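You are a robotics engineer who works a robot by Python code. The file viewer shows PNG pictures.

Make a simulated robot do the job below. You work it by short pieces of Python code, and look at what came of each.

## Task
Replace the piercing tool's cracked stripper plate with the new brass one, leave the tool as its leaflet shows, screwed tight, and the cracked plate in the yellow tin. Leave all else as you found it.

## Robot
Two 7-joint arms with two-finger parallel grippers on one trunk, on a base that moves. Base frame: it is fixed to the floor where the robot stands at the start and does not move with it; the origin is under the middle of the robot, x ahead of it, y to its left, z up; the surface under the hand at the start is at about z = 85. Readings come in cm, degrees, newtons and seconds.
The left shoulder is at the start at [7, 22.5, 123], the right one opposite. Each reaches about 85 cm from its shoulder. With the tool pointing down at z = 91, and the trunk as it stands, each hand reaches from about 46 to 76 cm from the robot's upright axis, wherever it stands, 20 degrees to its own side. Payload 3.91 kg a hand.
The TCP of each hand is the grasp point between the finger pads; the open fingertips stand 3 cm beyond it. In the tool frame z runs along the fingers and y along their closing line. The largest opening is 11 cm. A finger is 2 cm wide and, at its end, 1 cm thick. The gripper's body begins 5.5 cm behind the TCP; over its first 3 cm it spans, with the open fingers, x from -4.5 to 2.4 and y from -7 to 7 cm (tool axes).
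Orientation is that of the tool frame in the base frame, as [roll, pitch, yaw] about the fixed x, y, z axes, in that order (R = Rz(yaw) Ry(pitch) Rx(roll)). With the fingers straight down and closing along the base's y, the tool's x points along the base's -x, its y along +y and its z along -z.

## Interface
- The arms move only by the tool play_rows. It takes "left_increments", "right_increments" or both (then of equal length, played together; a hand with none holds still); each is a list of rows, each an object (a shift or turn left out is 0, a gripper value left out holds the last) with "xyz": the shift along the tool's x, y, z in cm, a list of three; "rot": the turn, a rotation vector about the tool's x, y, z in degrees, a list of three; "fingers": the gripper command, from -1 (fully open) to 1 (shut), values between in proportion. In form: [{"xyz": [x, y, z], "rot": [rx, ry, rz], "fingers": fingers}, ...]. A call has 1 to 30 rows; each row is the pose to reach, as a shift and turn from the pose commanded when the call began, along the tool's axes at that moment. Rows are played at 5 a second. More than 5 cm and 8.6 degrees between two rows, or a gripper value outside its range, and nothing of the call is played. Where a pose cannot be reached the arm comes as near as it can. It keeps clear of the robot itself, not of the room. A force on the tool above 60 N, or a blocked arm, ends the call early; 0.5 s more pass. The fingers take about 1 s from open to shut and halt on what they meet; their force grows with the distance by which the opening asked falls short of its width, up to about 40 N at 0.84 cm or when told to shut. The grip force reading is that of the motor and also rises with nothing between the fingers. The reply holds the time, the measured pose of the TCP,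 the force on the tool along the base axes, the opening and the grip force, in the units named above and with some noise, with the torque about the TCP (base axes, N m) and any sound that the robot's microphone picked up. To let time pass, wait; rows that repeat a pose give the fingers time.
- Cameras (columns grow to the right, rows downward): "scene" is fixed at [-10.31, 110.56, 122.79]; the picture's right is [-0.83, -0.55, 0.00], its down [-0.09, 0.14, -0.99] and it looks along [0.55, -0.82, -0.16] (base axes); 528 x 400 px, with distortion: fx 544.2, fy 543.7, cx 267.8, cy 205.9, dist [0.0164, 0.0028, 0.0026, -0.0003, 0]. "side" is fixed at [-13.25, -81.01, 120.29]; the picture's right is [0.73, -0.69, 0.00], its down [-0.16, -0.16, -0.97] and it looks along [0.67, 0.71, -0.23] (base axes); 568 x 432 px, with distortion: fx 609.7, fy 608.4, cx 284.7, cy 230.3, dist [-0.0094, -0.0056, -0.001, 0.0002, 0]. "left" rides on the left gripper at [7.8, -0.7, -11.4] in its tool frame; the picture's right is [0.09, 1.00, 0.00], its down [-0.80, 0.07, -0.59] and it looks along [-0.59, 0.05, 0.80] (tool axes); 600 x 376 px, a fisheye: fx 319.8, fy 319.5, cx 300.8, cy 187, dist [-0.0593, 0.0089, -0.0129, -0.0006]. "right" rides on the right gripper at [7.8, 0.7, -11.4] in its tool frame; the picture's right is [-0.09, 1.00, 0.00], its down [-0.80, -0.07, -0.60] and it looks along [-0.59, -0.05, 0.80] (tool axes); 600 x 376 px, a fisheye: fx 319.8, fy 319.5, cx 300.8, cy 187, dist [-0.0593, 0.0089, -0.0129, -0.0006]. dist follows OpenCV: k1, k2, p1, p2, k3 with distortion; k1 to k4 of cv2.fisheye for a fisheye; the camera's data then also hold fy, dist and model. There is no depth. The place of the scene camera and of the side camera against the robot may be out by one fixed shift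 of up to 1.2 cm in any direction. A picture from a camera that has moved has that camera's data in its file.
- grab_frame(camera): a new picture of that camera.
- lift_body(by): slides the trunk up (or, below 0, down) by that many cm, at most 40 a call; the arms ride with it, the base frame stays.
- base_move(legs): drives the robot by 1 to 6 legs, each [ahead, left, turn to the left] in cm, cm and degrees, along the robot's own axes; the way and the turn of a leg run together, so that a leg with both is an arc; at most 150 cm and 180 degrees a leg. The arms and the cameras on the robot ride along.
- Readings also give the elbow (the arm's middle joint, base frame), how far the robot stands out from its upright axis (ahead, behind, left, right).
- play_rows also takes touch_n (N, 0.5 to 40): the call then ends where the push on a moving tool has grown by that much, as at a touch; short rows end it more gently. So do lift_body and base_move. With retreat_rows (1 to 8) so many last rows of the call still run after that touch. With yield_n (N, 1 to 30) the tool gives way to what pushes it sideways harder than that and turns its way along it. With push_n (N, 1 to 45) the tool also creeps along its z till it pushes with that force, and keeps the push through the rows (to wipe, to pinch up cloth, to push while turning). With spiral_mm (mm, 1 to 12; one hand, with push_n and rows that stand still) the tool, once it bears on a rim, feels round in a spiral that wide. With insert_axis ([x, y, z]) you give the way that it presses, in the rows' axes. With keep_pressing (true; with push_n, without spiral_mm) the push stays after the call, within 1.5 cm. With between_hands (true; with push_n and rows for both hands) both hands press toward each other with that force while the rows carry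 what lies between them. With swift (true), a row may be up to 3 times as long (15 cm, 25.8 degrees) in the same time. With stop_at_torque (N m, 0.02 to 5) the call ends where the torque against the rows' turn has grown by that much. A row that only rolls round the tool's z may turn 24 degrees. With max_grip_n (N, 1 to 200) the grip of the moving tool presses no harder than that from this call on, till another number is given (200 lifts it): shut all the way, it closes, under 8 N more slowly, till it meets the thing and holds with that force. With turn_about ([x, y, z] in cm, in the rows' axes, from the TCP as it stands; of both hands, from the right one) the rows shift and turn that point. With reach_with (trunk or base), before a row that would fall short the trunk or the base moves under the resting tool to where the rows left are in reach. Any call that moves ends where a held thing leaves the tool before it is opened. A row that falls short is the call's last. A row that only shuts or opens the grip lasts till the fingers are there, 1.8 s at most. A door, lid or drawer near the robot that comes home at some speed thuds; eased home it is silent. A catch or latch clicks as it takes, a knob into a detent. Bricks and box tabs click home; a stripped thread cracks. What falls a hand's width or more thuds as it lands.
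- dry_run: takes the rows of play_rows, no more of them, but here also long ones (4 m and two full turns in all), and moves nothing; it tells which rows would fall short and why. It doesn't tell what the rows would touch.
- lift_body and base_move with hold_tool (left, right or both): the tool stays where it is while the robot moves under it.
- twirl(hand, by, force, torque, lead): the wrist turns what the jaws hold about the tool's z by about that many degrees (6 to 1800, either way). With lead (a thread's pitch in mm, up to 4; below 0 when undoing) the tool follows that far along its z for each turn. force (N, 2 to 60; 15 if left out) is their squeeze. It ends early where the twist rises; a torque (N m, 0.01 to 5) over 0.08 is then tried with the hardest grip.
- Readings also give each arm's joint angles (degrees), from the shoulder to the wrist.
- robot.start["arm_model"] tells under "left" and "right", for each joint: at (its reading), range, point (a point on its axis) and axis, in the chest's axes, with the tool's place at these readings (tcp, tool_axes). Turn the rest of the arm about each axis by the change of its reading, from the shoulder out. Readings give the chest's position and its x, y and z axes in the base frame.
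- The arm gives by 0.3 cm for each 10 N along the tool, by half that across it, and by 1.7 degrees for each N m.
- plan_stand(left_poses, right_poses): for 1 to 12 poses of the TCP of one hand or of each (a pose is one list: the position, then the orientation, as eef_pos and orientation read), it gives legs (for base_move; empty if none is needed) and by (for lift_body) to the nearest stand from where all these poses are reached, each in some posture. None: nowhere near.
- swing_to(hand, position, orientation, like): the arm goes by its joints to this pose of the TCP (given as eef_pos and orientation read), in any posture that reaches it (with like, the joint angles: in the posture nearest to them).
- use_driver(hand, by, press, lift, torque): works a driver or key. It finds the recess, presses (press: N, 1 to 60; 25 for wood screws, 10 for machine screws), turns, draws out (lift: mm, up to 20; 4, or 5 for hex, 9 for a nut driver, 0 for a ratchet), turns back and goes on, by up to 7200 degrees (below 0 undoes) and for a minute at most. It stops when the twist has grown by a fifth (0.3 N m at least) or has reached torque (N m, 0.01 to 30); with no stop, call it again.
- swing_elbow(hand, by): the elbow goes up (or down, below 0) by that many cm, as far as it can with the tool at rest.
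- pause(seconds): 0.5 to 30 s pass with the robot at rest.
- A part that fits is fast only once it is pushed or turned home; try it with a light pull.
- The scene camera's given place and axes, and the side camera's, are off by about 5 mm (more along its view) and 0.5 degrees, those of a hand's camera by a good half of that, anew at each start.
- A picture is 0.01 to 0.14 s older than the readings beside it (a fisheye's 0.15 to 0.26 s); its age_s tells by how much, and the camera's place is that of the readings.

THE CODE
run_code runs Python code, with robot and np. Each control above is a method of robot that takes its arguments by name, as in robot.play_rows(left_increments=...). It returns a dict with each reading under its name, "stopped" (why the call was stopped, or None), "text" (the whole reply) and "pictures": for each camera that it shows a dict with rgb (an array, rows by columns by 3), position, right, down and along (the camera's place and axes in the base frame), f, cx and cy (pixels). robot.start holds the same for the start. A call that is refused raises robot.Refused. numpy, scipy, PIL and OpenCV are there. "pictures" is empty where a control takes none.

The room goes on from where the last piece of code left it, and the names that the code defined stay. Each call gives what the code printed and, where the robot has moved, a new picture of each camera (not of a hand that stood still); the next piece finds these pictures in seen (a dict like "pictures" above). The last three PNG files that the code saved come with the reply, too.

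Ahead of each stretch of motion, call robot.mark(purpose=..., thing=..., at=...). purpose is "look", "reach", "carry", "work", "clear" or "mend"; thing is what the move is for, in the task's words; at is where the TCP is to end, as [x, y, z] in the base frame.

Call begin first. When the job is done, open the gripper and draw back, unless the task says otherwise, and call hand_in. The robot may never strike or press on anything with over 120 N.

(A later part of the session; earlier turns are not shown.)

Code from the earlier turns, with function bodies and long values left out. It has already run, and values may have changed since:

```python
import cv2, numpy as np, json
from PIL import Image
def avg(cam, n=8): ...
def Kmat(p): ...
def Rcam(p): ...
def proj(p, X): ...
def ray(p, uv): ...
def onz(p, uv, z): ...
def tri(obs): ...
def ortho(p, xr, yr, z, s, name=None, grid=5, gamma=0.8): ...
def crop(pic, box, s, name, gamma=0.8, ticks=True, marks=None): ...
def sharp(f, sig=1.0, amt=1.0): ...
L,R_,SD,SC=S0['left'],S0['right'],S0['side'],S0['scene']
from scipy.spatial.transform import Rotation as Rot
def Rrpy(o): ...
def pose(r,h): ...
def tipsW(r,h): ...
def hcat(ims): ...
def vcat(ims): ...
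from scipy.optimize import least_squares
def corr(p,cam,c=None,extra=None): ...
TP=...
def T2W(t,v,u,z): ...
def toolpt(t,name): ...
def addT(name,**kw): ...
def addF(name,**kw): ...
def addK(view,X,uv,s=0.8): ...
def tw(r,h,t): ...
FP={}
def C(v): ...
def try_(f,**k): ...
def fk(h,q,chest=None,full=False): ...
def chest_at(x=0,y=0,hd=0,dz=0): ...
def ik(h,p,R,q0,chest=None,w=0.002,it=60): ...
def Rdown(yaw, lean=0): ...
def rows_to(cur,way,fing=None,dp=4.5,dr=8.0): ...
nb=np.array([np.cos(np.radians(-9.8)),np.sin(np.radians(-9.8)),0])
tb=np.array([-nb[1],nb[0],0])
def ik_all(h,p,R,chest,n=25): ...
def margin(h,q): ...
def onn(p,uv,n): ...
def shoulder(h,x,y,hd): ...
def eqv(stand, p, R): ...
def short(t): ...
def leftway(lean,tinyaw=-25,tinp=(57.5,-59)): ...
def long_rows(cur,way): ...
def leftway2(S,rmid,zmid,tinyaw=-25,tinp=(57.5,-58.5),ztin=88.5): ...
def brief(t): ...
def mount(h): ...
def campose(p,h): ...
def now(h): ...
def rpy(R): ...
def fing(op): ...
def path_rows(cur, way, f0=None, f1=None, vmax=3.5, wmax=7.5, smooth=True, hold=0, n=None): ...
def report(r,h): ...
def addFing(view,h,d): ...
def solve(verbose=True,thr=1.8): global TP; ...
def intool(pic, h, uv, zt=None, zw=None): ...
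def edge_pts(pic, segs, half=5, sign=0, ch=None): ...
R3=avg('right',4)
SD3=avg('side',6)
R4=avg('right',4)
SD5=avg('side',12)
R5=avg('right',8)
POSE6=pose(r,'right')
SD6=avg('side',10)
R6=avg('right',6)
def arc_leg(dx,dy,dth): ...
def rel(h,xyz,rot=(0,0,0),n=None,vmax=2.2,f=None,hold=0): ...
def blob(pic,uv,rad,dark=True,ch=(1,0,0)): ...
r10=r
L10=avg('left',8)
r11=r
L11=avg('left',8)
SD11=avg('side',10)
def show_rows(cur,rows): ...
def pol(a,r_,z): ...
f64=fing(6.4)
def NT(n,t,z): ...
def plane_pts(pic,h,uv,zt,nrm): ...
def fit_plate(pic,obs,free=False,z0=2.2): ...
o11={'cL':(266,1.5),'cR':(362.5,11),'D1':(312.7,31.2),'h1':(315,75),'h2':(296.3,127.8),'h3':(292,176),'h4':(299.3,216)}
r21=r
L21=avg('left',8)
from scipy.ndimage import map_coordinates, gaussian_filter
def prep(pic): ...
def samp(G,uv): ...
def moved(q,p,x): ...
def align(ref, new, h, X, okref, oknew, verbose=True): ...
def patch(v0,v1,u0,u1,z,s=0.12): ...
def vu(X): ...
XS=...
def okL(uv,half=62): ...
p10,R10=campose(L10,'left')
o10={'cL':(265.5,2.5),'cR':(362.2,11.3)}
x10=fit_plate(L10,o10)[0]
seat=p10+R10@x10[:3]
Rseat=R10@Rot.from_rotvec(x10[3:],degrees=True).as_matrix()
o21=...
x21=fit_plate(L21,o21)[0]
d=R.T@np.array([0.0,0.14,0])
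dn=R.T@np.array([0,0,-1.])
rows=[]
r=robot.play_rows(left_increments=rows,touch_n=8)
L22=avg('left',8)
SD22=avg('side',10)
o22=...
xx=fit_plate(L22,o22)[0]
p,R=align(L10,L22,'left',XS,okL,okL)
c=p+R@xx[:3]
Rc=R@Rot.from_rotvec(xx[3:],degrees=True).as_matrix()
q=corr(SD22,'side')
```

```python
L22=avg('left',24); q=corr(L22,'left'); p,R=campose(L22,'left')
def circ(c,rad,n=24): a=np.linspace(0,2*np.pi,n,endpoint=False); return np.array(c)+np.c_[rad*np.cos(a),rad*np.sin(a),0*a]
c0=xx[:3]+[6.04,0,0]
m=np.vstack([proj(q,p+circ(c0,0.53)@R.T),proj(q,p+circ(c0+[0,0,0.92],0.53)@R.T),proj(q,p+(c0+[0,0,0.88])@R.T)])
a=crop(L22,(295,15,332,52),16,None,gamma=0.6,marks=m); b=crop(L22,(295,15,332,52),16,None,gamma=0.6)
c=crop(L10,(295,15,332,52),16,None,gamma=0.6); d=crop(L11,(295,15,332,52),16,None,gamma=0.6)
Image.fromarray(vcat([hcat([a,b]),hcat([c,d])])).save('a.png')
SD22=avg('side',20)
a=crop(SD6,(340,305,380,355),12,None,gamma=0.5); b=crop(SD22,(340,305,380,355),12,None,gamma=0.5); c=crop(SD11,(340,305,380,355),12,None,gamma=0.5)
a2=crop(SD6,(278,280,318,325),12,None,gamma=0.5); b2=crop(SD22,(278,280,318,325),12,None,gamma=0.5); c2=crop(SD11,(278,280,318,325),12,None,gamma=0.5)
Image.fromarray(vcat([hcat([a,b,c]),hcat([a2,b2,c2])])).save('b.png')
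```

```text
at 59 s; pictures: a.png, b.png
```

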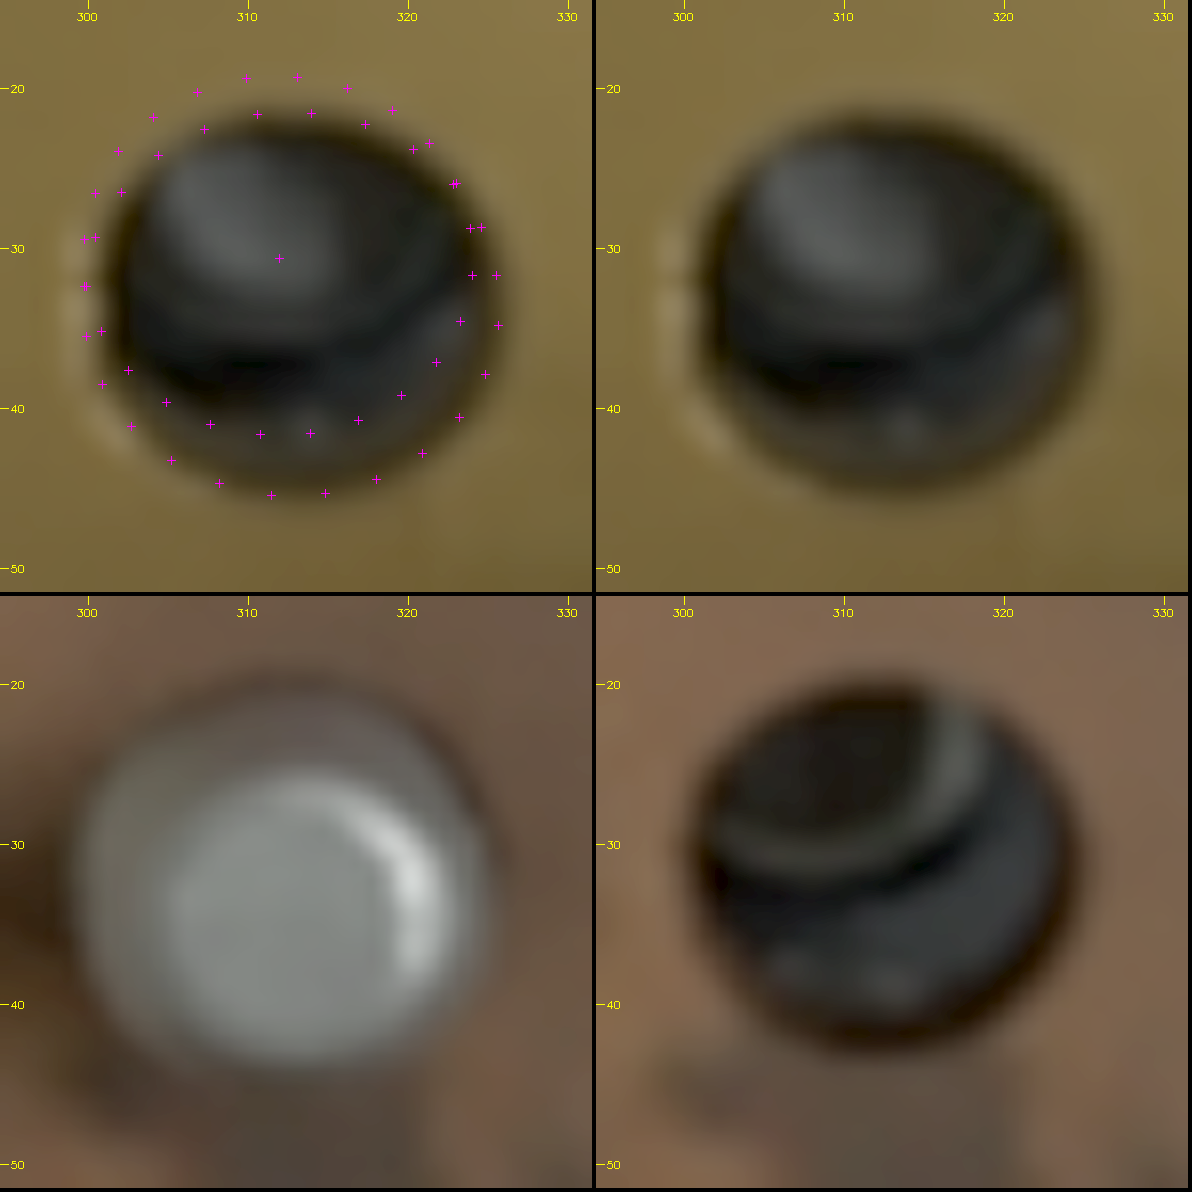

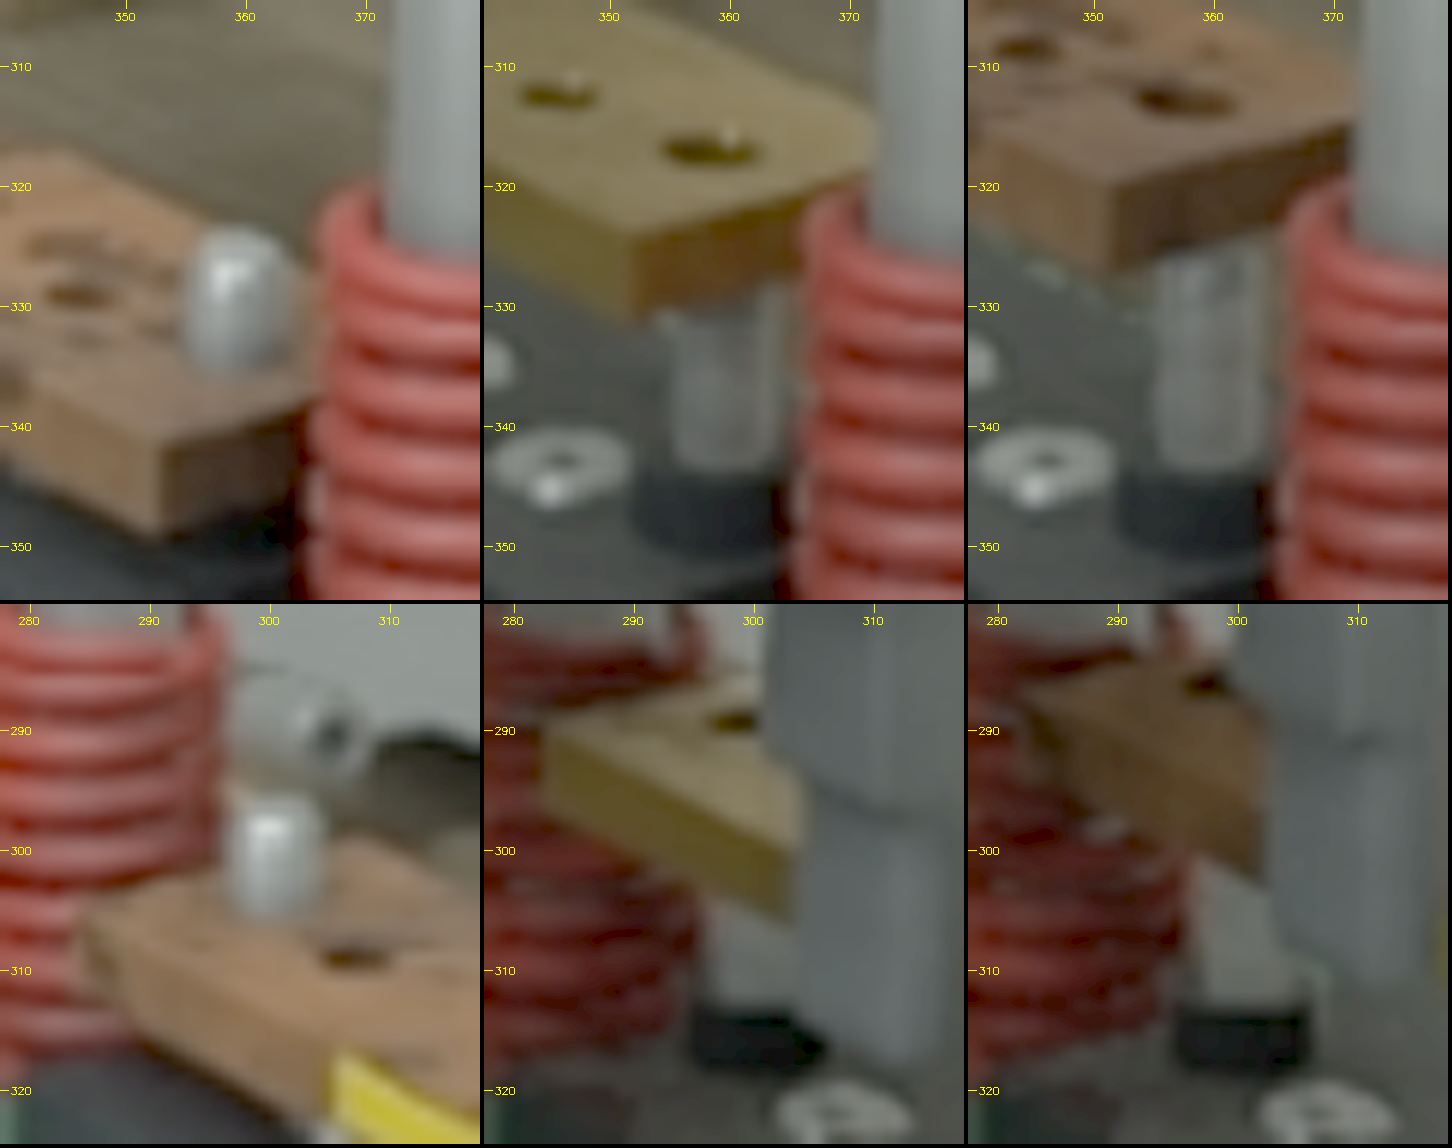

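```python
p,R=pose(r,'left'); dn=R.T@np.array([0,0,-1.]); d=np.array([0.19,0.01,0])
rows=[{'xyz':(d*k+dn*z).tolist(),'rot':[0.1*k,0,0]} for z,k in ((-0.04,0.7),(-0.03,1),(0.12,1),(0.35,1),(0.7,1),(1.1,1),(1.5,1),(1.8,1),(2.05,1),(2.25,1))]
r=robot.play_rows(left_increments=rows,touch_n=9); report(r,'left'); r23=r
L23=avg('left',8); SD23=avg('side',10)
crop(L23,(180,0,420,235),4,'a.png',gamma=0.6)
crop(SD23,(260,240,410,390),7,'b.png',gamma=0.5)
```

```text
stopped: None | t 61.2 | cam tcp [ 40.77 -31.86  92.69] [179.83   0.11 -99.82] | read [40.67, -31.84, 92.59] [179.8, 0.3, -99.9]
  F [-0.5, 0.2, -1.6] T [0.21, -0.03, 0.01] open 3.97 grip 39.5 q [97.6, 39.0, -122.8, 131.4, -64.5, -13.4, -65.8]
   ["left joints allow a turn about the tool's z of: [110.0, -240.0]"]
at 61 s; pictures: scene, left, side, a.png, b.png
```

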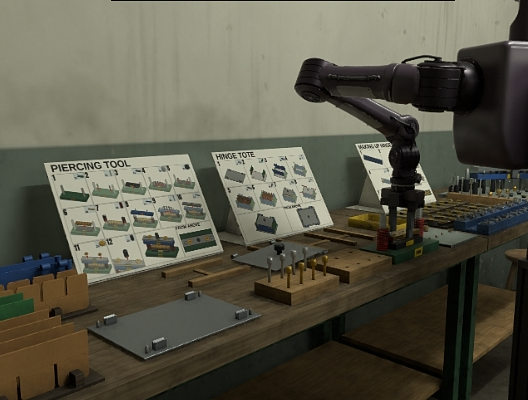

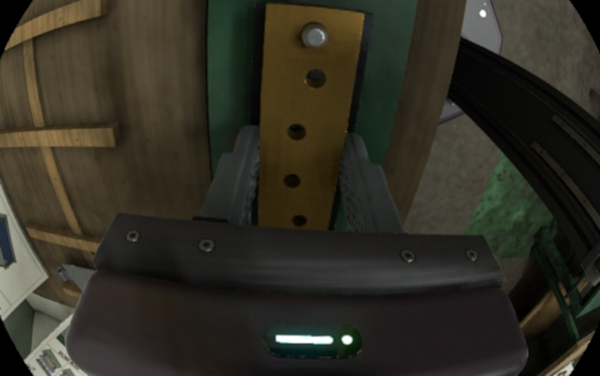

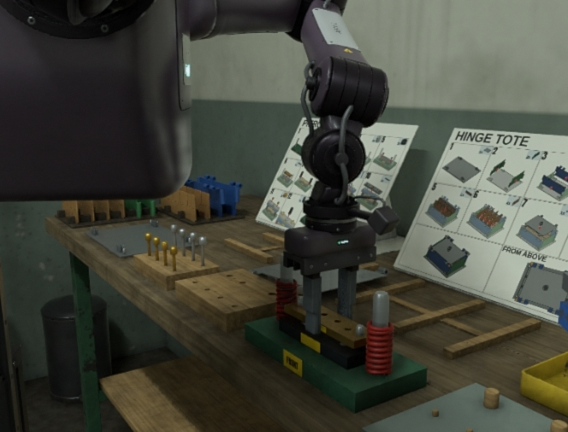

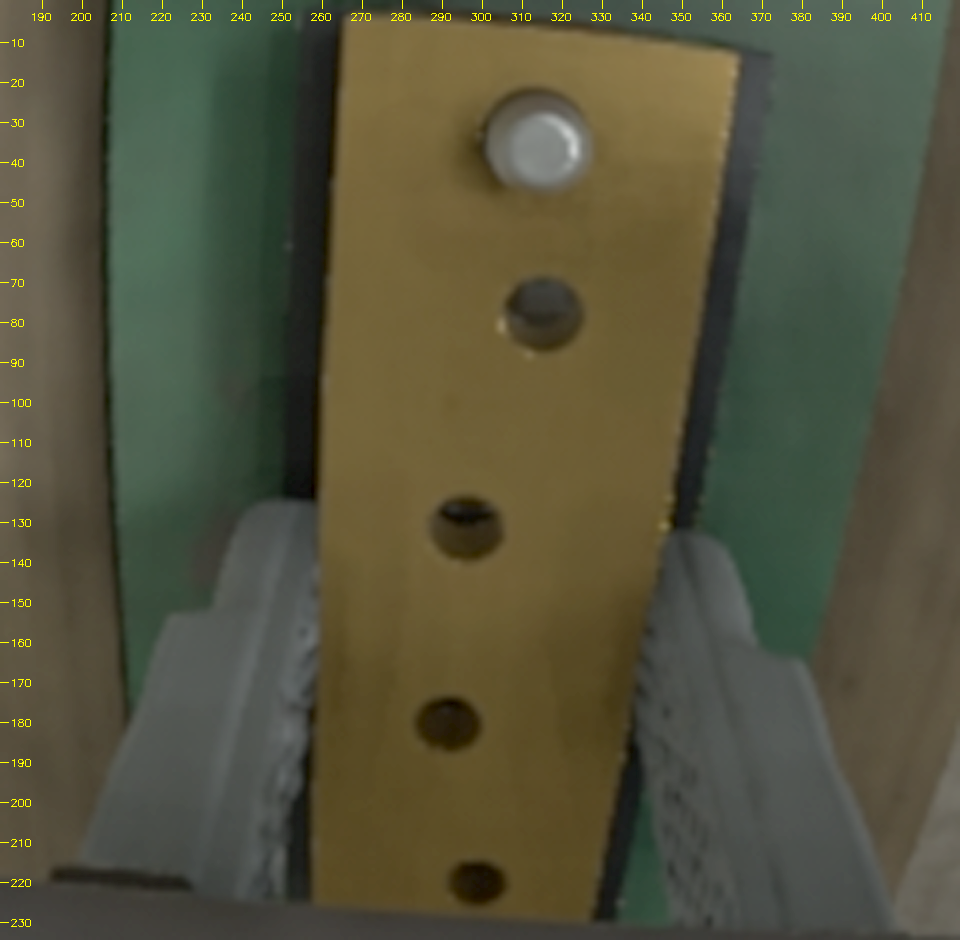

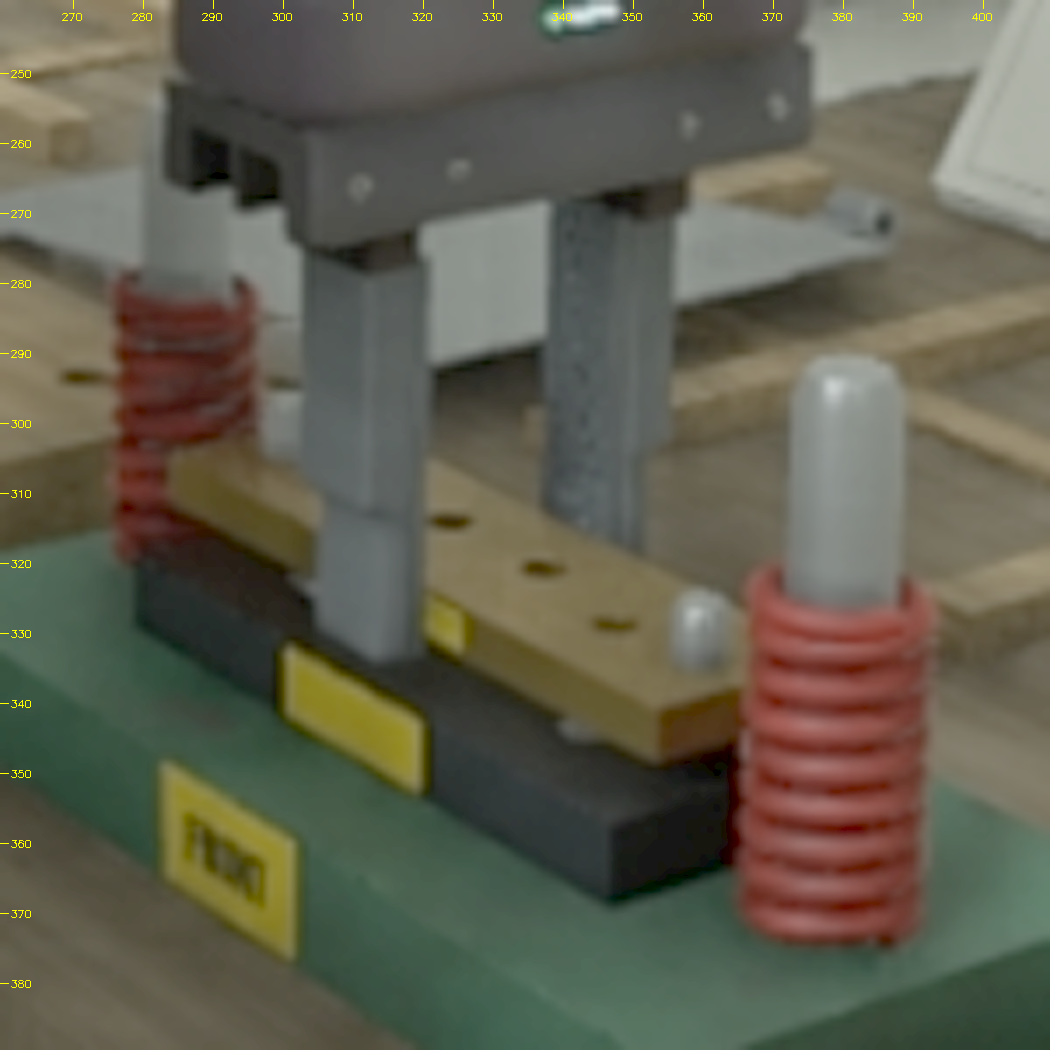

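```python
robot.mark(purpose='work',thing='new brass stripper plate',at=[40.65,-31.7,92.45])
rows=[{'xyz':[-0.05,0,0.08]},{'xyz':[-0.07,0,0.17]},{'xyz':[-0.07,0,0.25]}]
r=robot.play_rows(left_increments=rows,touch_n=10); report(r,'left')
robot.mark(purpose='clear',thing='new brass stripper plate',at=[40.65,-31.7,103.5])
rows=[{'fingers':f64}]+rel('left',[0,0,-11],vmax=2.8,f=f64)
print(brief(try_(robot.dry_run,left_increments=rows)))
r=robot.play_rows(left_increments=rows); report(r,'left'); r24=r
L24=avg('left',8); SD24=avg('side',16); SC24=avg('scene',12)
a=crop(SD6,(270,280,400,380),8,None,gamma=0.55); b=crop(SD24,(270,280,400,380),8,None,gamma=0.5)
Image.fromarray(vcat([a,b])).save('b.png')
crop(L24,(200,0,400,235),4,'a.png',gamma=0.6)
```

```text
stopped: stopped in row 3 (left hand): the force on the tool changed by as much as was asked; the commanded pose now lies on the row's line, as far along as the tool got | t 62.5 | cam tcp [ 40.83 -31.99  92.7 ] [179.92   0.21 -99.81] | read [40.53, -31.85, 92.83] [180.0, 0.4, -99.9]
  F [-0.6, 0.5, -4.5] T [-0.04, 0.04, 0.0] open 3.97 grip 39.6 q [97.6, 38.7, -122.6, 131.5, -64.8, -13.5, -65.3]
   ["left joints allow a turn about the tool's z of: [110.0, -240.0]", "stopped in row 3 (left hand): the force on the tool changed by as much as was asked; the commanded pose now lies on the row's line, as far along as the tool got"]
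every row is in reach
stopped: None | t 64.8 | cam tcp [ 40.77 -31.78 103.88] [179.88   0.32 -99.79] | read [40.61, -31.71, 103.81] [179.9, 0.4, -99.9]
  F [0.1, 0.0, -0.5] T [0.0, 0.01, 0.04] open 6.37 grip 0.1 q [115.8, 42.9, -113.2, 141.4, -72.5, 7.7, -57.5]
   ["left joints allow a turn about the tool's z of: [110.0, -230.0]"]
at 65 s; pictures: scene, left, side, b.png, a.png
```

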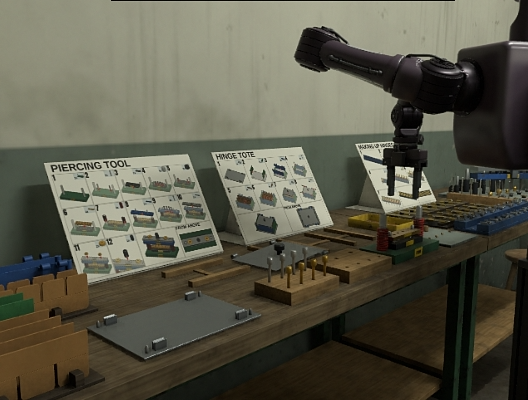

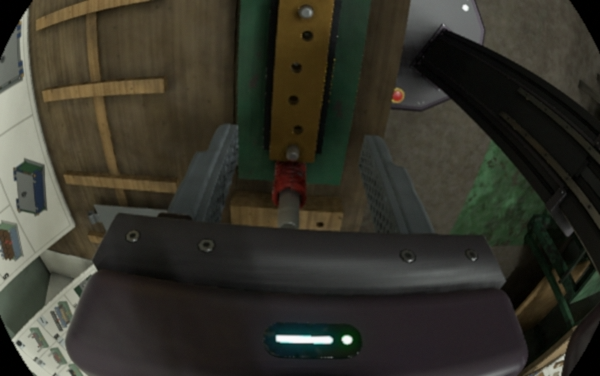

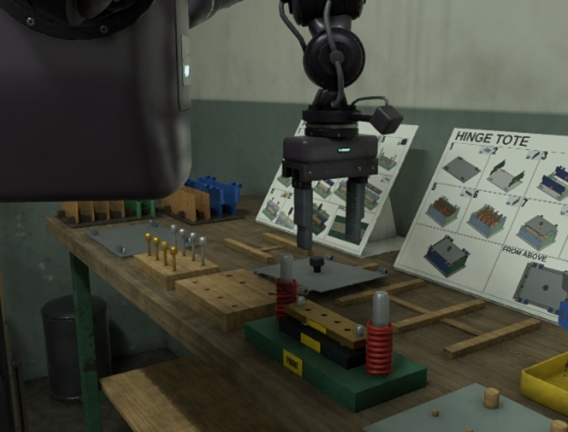

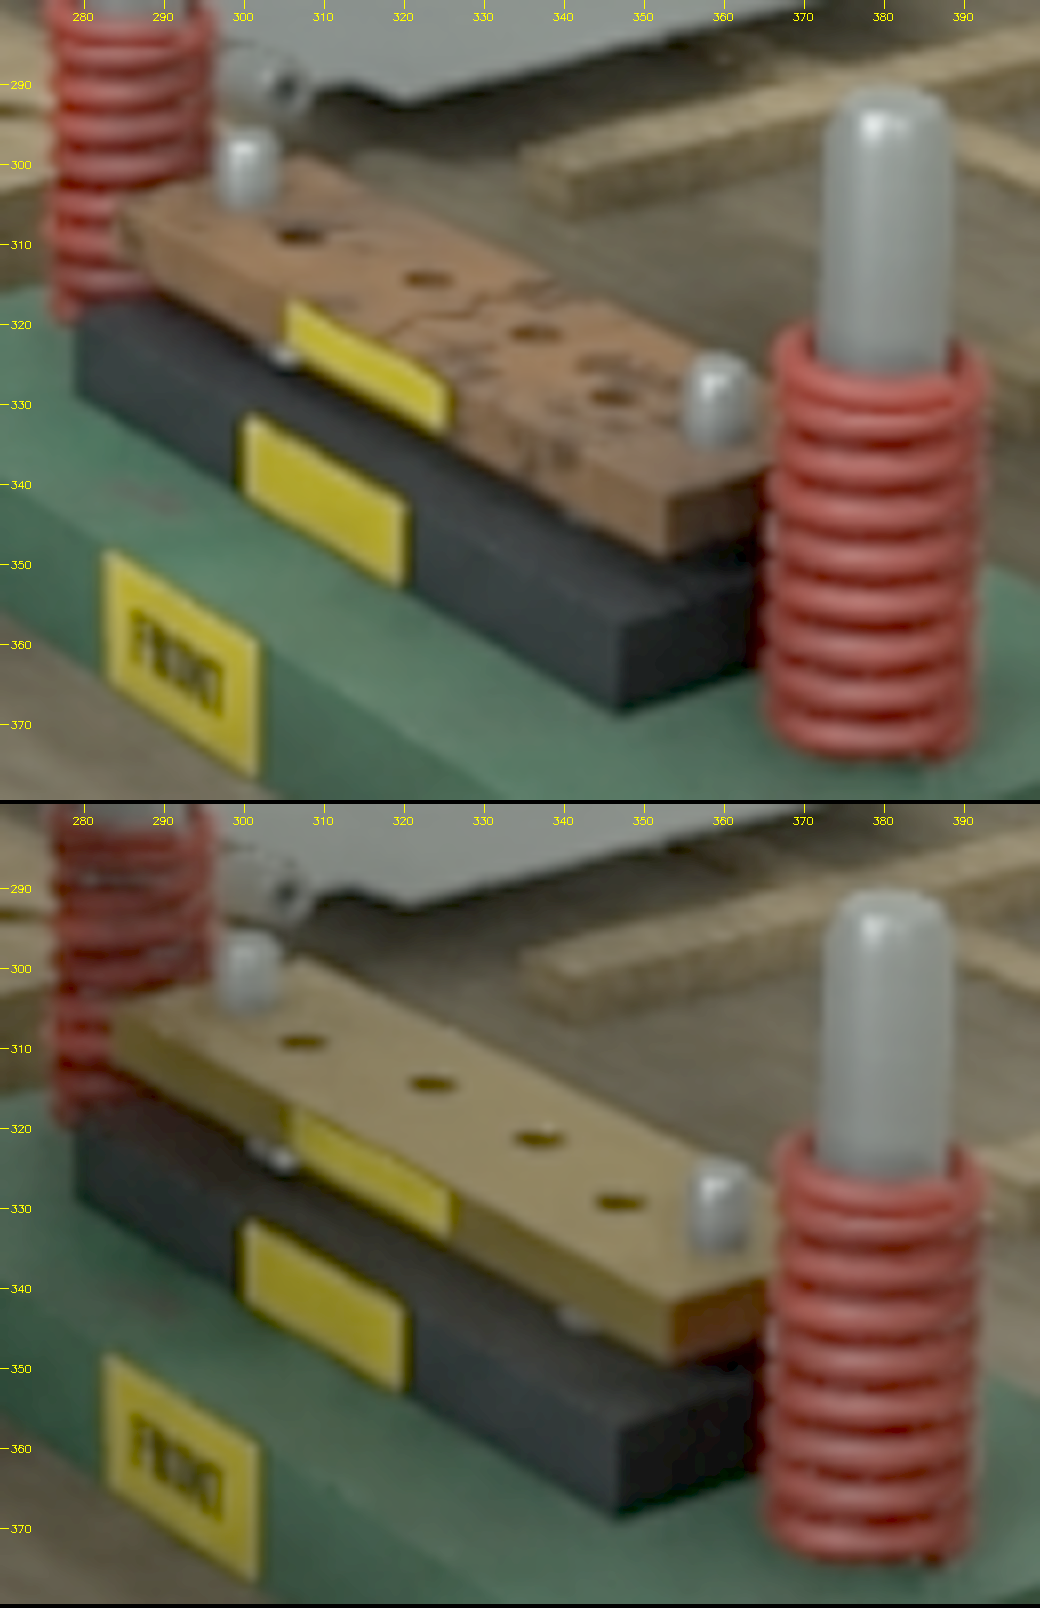

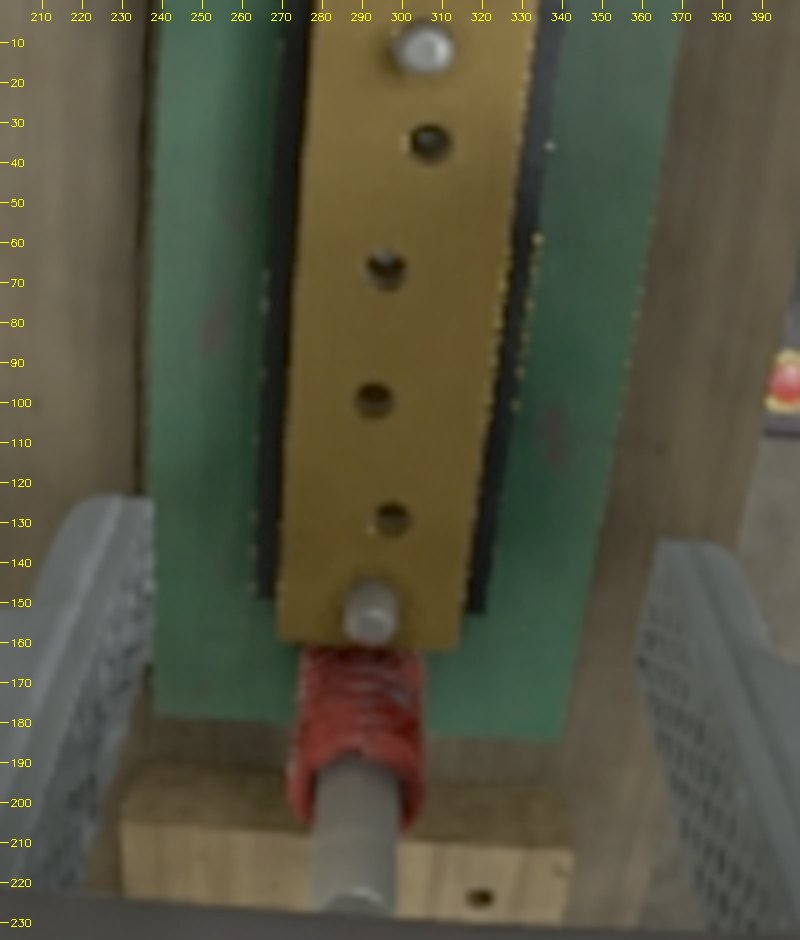

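```python
R24=avg('right',8)
def shift_patch(a,b,box):
    x0,y0,x1,y1=box; A=prep(a)[2][y0:y1,x0:x1].astype(np.float32); B=prep(b)[2][y0:y1,x0:x1].astype(np.float32)
    W=np.eye(2,3,dtype=np.float32); cc,W=cv2.findTransformECC(A,B,W,cv2.MOTION_TRANSLATION,(3,100,1e-6),None,1); return W[:,2].round(2),round(cc,3)
print('nut',shift_patch(R5,R24,(232,5,335,90)),'vs grasp',shift_patch(R3,R24,(232,5,335,90)),'shank',shift_patch(R5,R24,(262,135,340,205)))
pr,Rr=pose(r,'right'); print(pr,rpy(Rr),r['right_ft_force'],r['right_opening'],r['robot x, y, heading'],r['chest position'],r['chest axes'])
hd=np.degrees(np.arctan2(r['chest axes'][0][1],r['chest axes'][0][0])); dth=rpy(POSE6[1])[2]-rpy(Rr)[2]
b0=np.array(r['robot x, y, heading'][:2]); R2=lambda a: np.array([[np.cos(np.radians(a)),-np.sin(np.radians(a))],[np.sin(np.radians(a)),np.cos(np.radians(a))]])
b1=POSE6[0][:2]-R2(dth)@(pr[:2]-b0); dl=R2(-hd)@(b1-b0); leg=arc_leg(dl[0],dl[1],dth); print(hd,dth,b1,leg)
assert pr[2]>106.1 and np.abs(shift_patch(R5,R24,(232,5,335,90))[0]).max()<1.5
robot.mark(purpose='carry',thing="piercing tool's upper half",at=[40.65,-31.6,96.7])
r=robot.base_move(legs=[leg]); report(r,'right'); r25=r; print(r['robot x, y, heading'],r['left_eef_pos'])
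SD25=avg('side',12); R25=avg('right',8); SC25=avg('scene',12)
a=crop(SD6,(250,170,430,340),4,None,gamma=0.6); b=crop(SD25,(250,170,430,340),4,None,gamma=0.6)
Image.fromarray(hcat([a,b])).save('b.png')
```

```text
nut (array([-0.03, -0.14], dtype=float32), 0.961) vs grasp (array([ 0.18, -0.11], dtype=float32), 0.961) shank (array([-0.17, -0.15], dtype=float32), 0.874)
[ 21.64 -74.54 106.55] [-180.     0.  -136.7] [0.2, 0.0, -27.3] 4.57 [8.31, -24.65, -36.6] [8.34, -25.67, 129.15] [[0.8035, -0.5953, -0.0054], [0.5953, 0.8035, 0.0024], [0.0029, -0.0051, 1.0]]
-36.53414150606008 36.69999999999999 [0.19681208 0.40424368] [-15.79537455811306, 21.63913166766936, 36.69999999999999]
stopped: None | t 67.7 | cam tcp [ 40.07 -31.99 106.45] [ 179.85    0.13 -100.96] | read [40.02, -31.7, 106.7] [-179.9, 0.0, -100.8]
  F [-0.1, 0.4, -26.5] T [-0.03, 0.01, 0.0] open 4.57 grip 40.2 q [-25.6, 131.1, 16.3, 122.8, -56.6, 21.9, 64.8]
[0.26, 0.55, -0.8] [30.25, 14.09, 103.67]
at 68 s; pictures: scene, right, left, side, b.png
```

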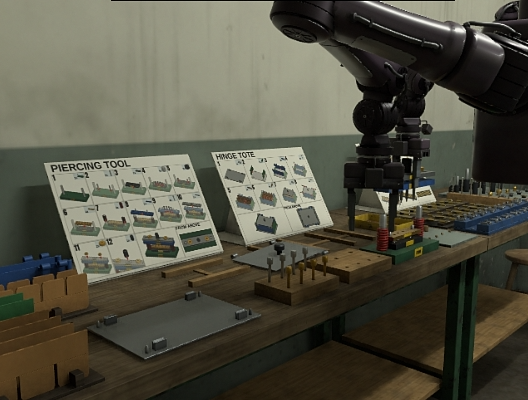

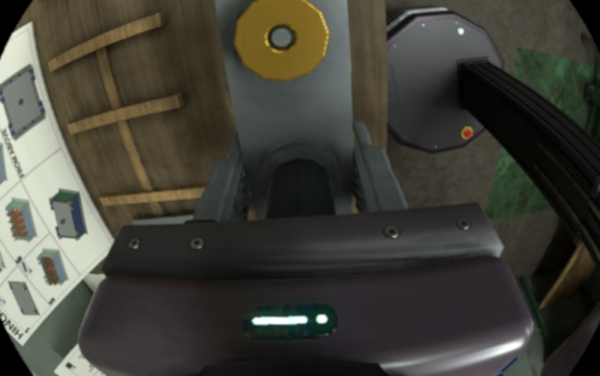

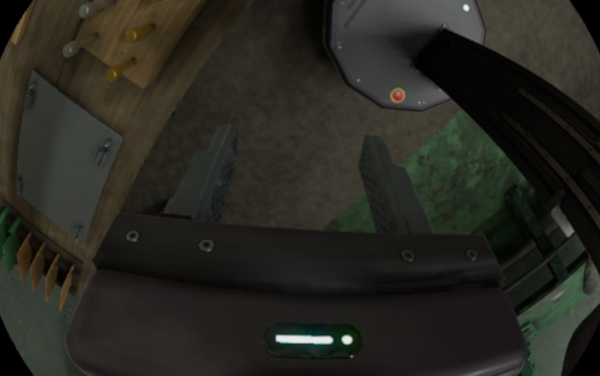

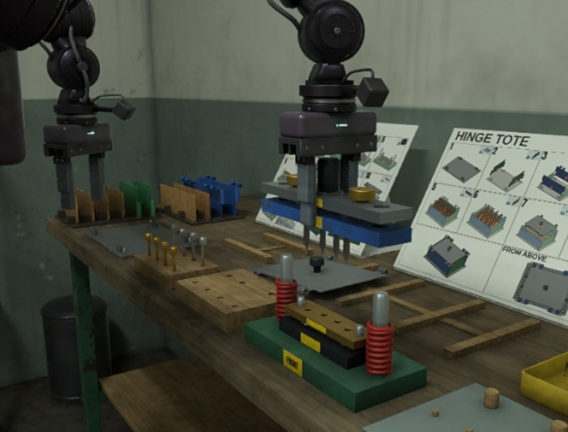

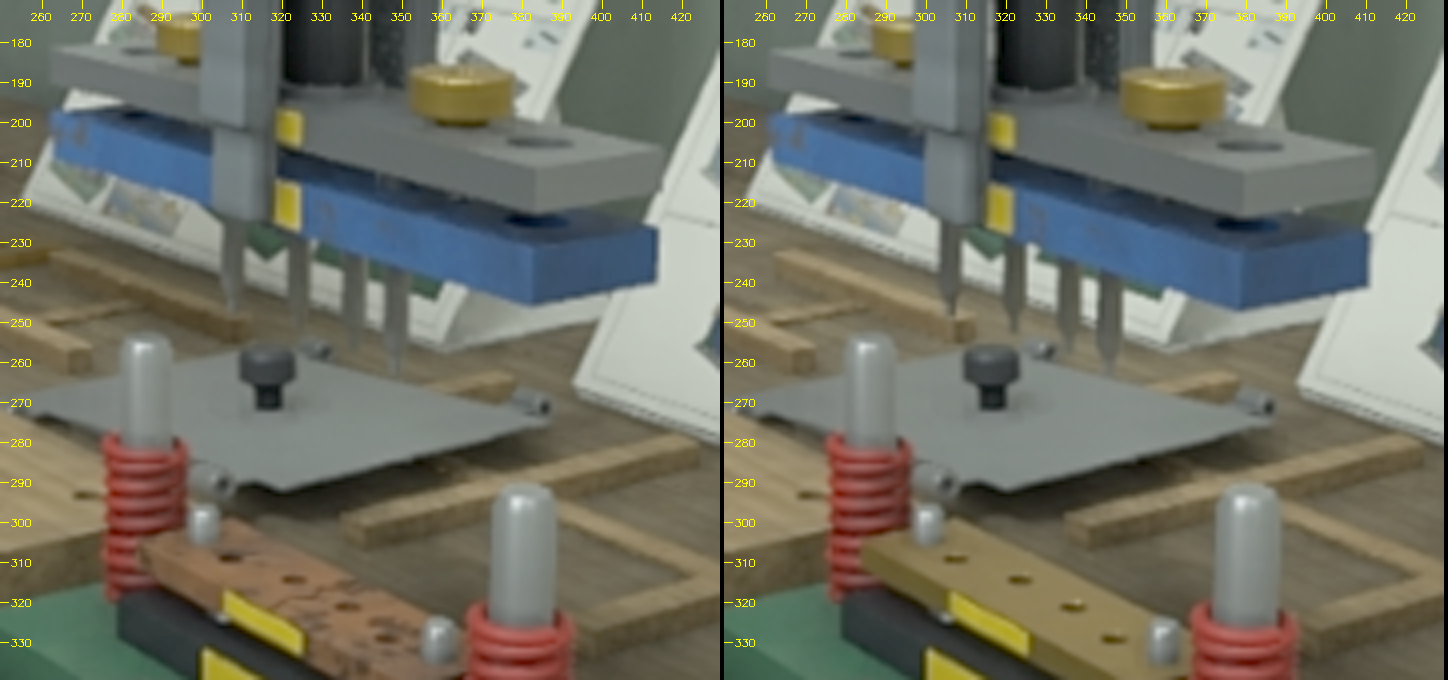

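```python
def okR(uv):
    x,y=uv[:,0],uv[:,1]; body=y>(208-(x-110)*0.03)
    fingers=(y>112)&(np.abs(x-298)<70+(y-112)*0.42); plate=(x>213+y*0.17)&(x<355+y*0.0)
    return (x>20)&(x<575)&(y>5)&~body&~fingers&~plate
XR=np.vstack([patch(-5.8,-3.6,-9,8,87.39),patch(-10.4,-7.0,-9,12,85,0.15),patch(8,12.5,-8,14,85,0.2),
              patch(13.2,32.6,-9.1,-6.9,86,0.15),patch(13.2,32,0.7,3.1,86,0.15),patch(13.2,28,14.1,16.5,86,0.2)])
p3,R3_=campose(R3,'right'); print('ref',p3.round(2),rpy(R3_))
AL={}
for nm,pic in(('R4',R4),('R5',R5),('R6',R6),('R25',R25)):
    p,R=align(R3,pic,'right',XR,okR,okR); AL[nm]=(p,R); print(nm,(p-p3).round(3),'n,t',round((p-p3)@nb,3),round((p-p3)@tb,3),rpy(R))
p6,R6_=campose(R6,'right'); p,R=align(R6,R25,'right',XR,okR,okR); print('25 vs 6',(p-p6).round(3),np.degrees(Rot.from_matrix(R@R6_.T).as_rotvec()).round(2))
# side camera: vertical edges of the blue plate against the start
def blue_edges(pic,dz):
    q=corr(pic,'side'); out=[]
    for nm,sg,ch in(('blue_FL',1,[-1,0,1]),('blue_FR',-1,[0,0.3,1]),('blue_BR',-1,[-1,0,1])):
        X=toolpt(TP,nm); X[2]=(TP['zbt']+TP['zbb'])/2+dz; u=proj(q,X)[0]
        e=edge_pts(pic,[(u[0],int(round(u[1]))+k) for k in(-1,0,1)],half=5,sign=sg,ch=ch); out.append(round(e[:,0].mean()-u[0],2))
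    return out
for nm,pic,dz in(('start',SD,0),('SD3',SD3,1.85),('SD5',SD5,4.42),('SD6',SD6,9.85),('SD25',SD25,9.85)): print(nm,blue_edges(pic,dz))
```

```text
ref [ 40.58 -31.63  96.55] [ 179.92    0.19 -100.08]
  align [ 0.122  0.067 -0.666  0.11  -0.091  0.089] n 8792 corr 0.949
R4 [ 0.003 -0.109  1.271] n,t 0.021 -0.107 [179.71   0.32 -99.89]
  align [ 0.062  0.015 -0.227  0.16  -0.081  0.065] n 8634 corr 0.81
R5 [ 0.072 -0.192  4.294] n,t 0.104 -0.177 [ 179.77    0.24 -100.04]
  align [ 0.131  0.011 -0.282 -0.014  0.059  0.002] n 7899 corr 0.811
R6 [ 0.08  -0.099  9.642] n,t 0.096 -0.083 [ 179.76    0.14 -100.01]
  align [ 0.028  0.185 -0.275 -0.016  0.166  0.003] n 7786 corr 0.808
R25 [-0.5   -0.224  9.679] n,t -0.454 -0.306 [ 179.81   -0.05 -100.89]
  align [-0.12   0.067 -0.026  0.113  0.062  0.163] n 8920 corr 0.942
25 vs 6 [-0.597 -0.232  0.004] [-0.07 -0.06 -0.73]
start [1.24, 0.16, 0.14]
SD3 [0.11, 0.71, 0.65]
SD5 [0.85, 1.11, 1.09]
SD6 [1.55, 0.56, 0.25]
SD25 [-0.37, -3.42, -2.96]
at 68 s; pictures: none, as the robot has not moved
```

```python
p,R=pose(r,'right')
dw=np.array([0.53,0.25,-5.4]); rv=R.T@np.array([0.05,0.03,0.73])
r=robot.play_rows(right_increments=rel('right',R.T@dw,rv,vmax=1.4)); report(r,'right'); r26=r
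SD26=avg('side',16); R26=avg('right',8); SC26=avg('scene',12)
p5,R5_=campose(R5,'right'); p,R=align(R5,R26,'right',XR,okR,okR); print('26 vs 5',(p-p5).round(3),'n,t',round((p-p5)@nb,3),round((p-p5)@tb,3),np.degrees(Rot.from_matrix(R@R5_.T).as_rotvec()).round(2))
print(blue_edges(SD26,4.42+(p-p5)[2]),blue_edges(SD5,4.42))
for box in ((352,228,380,250),(265,236,298,256),(372,274,412,296)): print(box,shift_patch(SD5,SD26,box))
a=crop(SD5,(250,205,425,340),5,None,gamma=0.6); b=crop(SD26,(250,205,425,340),5,None,gamma=0.6)
Image.fromarray(vcat([a,b])).save('b.png')
```

```text
stopped: None | t 69.8 | cam tcp [ 40.5  -31.78 100.99] [ 179.81   -0.11 -100.42] | read [40.7, -31.58, 101.18] [180.0, 0.2, -100.4]
  F [0.4, 0.3, -26.3] T [0.05, -0.01, 0.05] open 4.57 grip 39.9 q [-36.3, 131.9, 16.8, 120.2, -50.6, 15.4, 65.1]
   ["right joints allow a turn about the tool's z of: [110.0, -240.0]"]
  align [-0.05   0.073  0.103  0.119 -0.094  0.124] n 9130 corr 0.937
26 vs 5 [-0.136  0.132  0.029] n,t -0.157 0.107 [-0.08 -0.15 -0.19]
[0.61, -0.73, -0.38] [0.85, 1.11, 1.09]
(352, 228, 380, 250) (array([-0.75, -0.98], dtype=float32), 0.957)
(265, 236, 298, 256) (array([-0.27, -0.41], dtype=float32), 0.956)
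(372, 274, 412, 296) (array([-1.3 , -1.18], dtype=float32), 0.943)
at 70 s; pictures: scene, right, side, b.png
```

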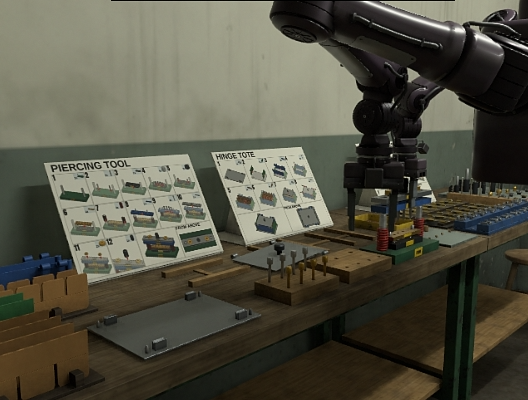

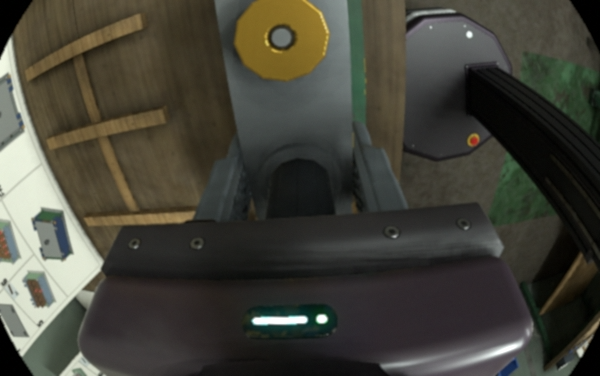

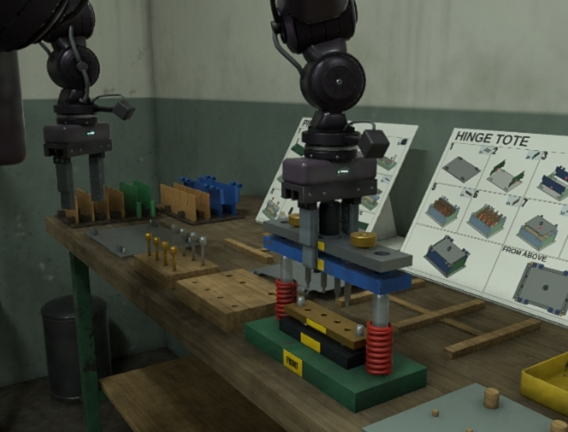

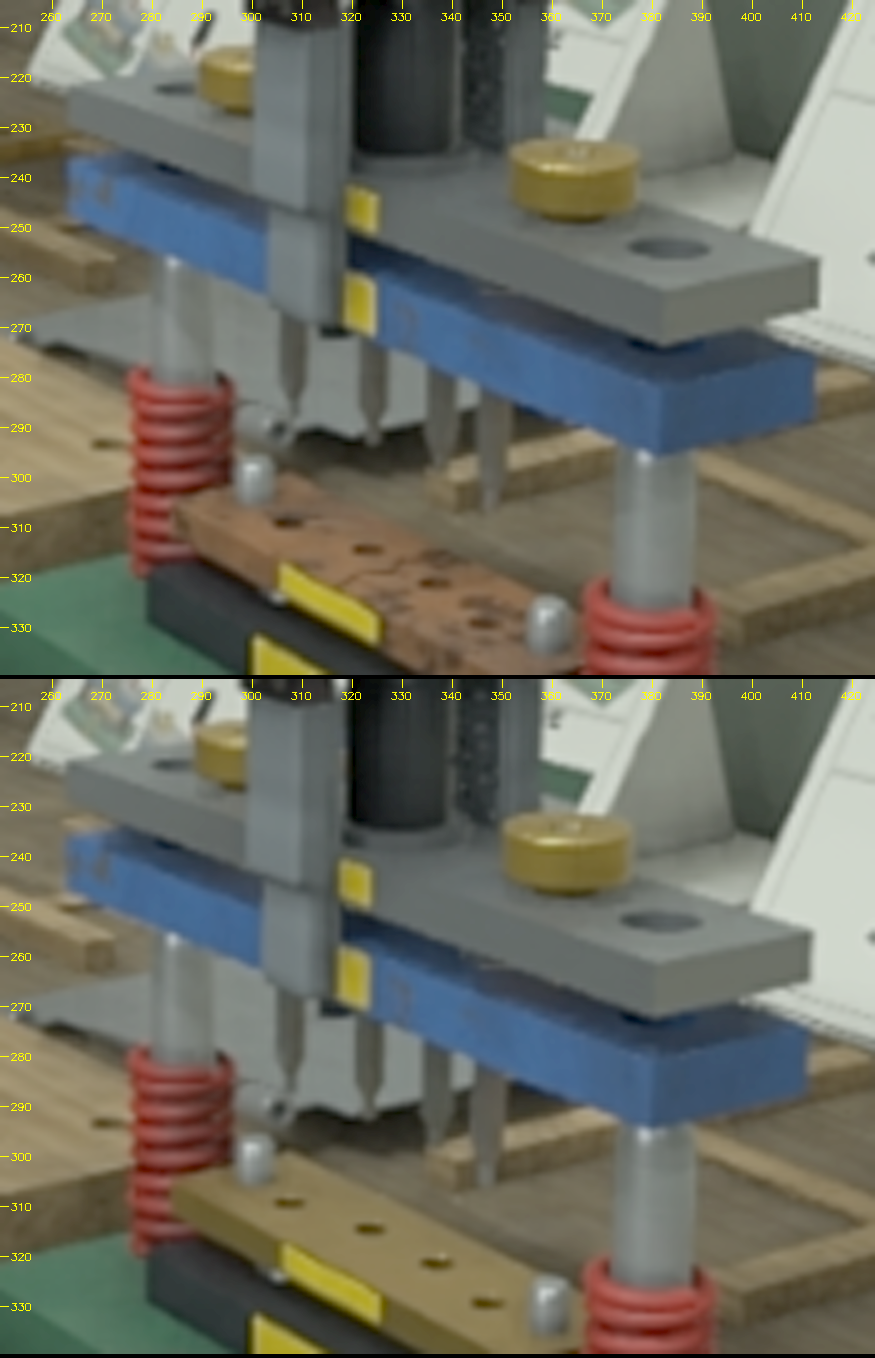

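```python
p,R=pose(r,'right'); d=R.T@np.array([0.06,-0.05,0]); dn=R.T@np.array([0,0,-1.]); rv=R.T@np.array([0.05,0.1,0.27])
rows=[{'xyz':(d*k+dn*z).tolist(),'rot':(rv*k).tolist()} for z,k in ((0.25,0.7),(0.55,1),(0.85,1),(1.15,1),(1.5,1),(1.9,1),(2.3,1),(2.6,1),(2.9,1),(3.2,1),(3.55,1),(3.9,1),(4.2,1),(4.4,1),(4.6,1))]
r=robot.play_rows(right_increments=rows,touch_n=12); report(r,'right'); r27=r
SD27=avg('side',12); R27=avg('right',6)
crop(SD27,(240,200,435,420),5,'b.png',gamma=0.6)
```

```text
stopped: None | t 73.2 | cam tcp [ 40.55 -31.71  96.56] [179.89  -0.02 -99.89] | read [40.61, -31.57, 96.8] [179.9, 0.0, -99.9]
  F [1.3, -3.1, -24.5] T [0.14, -0.04, 0.05] open 4.57 grip 39.7 q [-45.0, 132.8, 17.2, 117.7, -45.7, 10.4, 64.7]
   ["right joints allow a turn about the tool's z of: [110.0, -240.0]"]
at 73 s; pictures: scene, right, side, b.png
```

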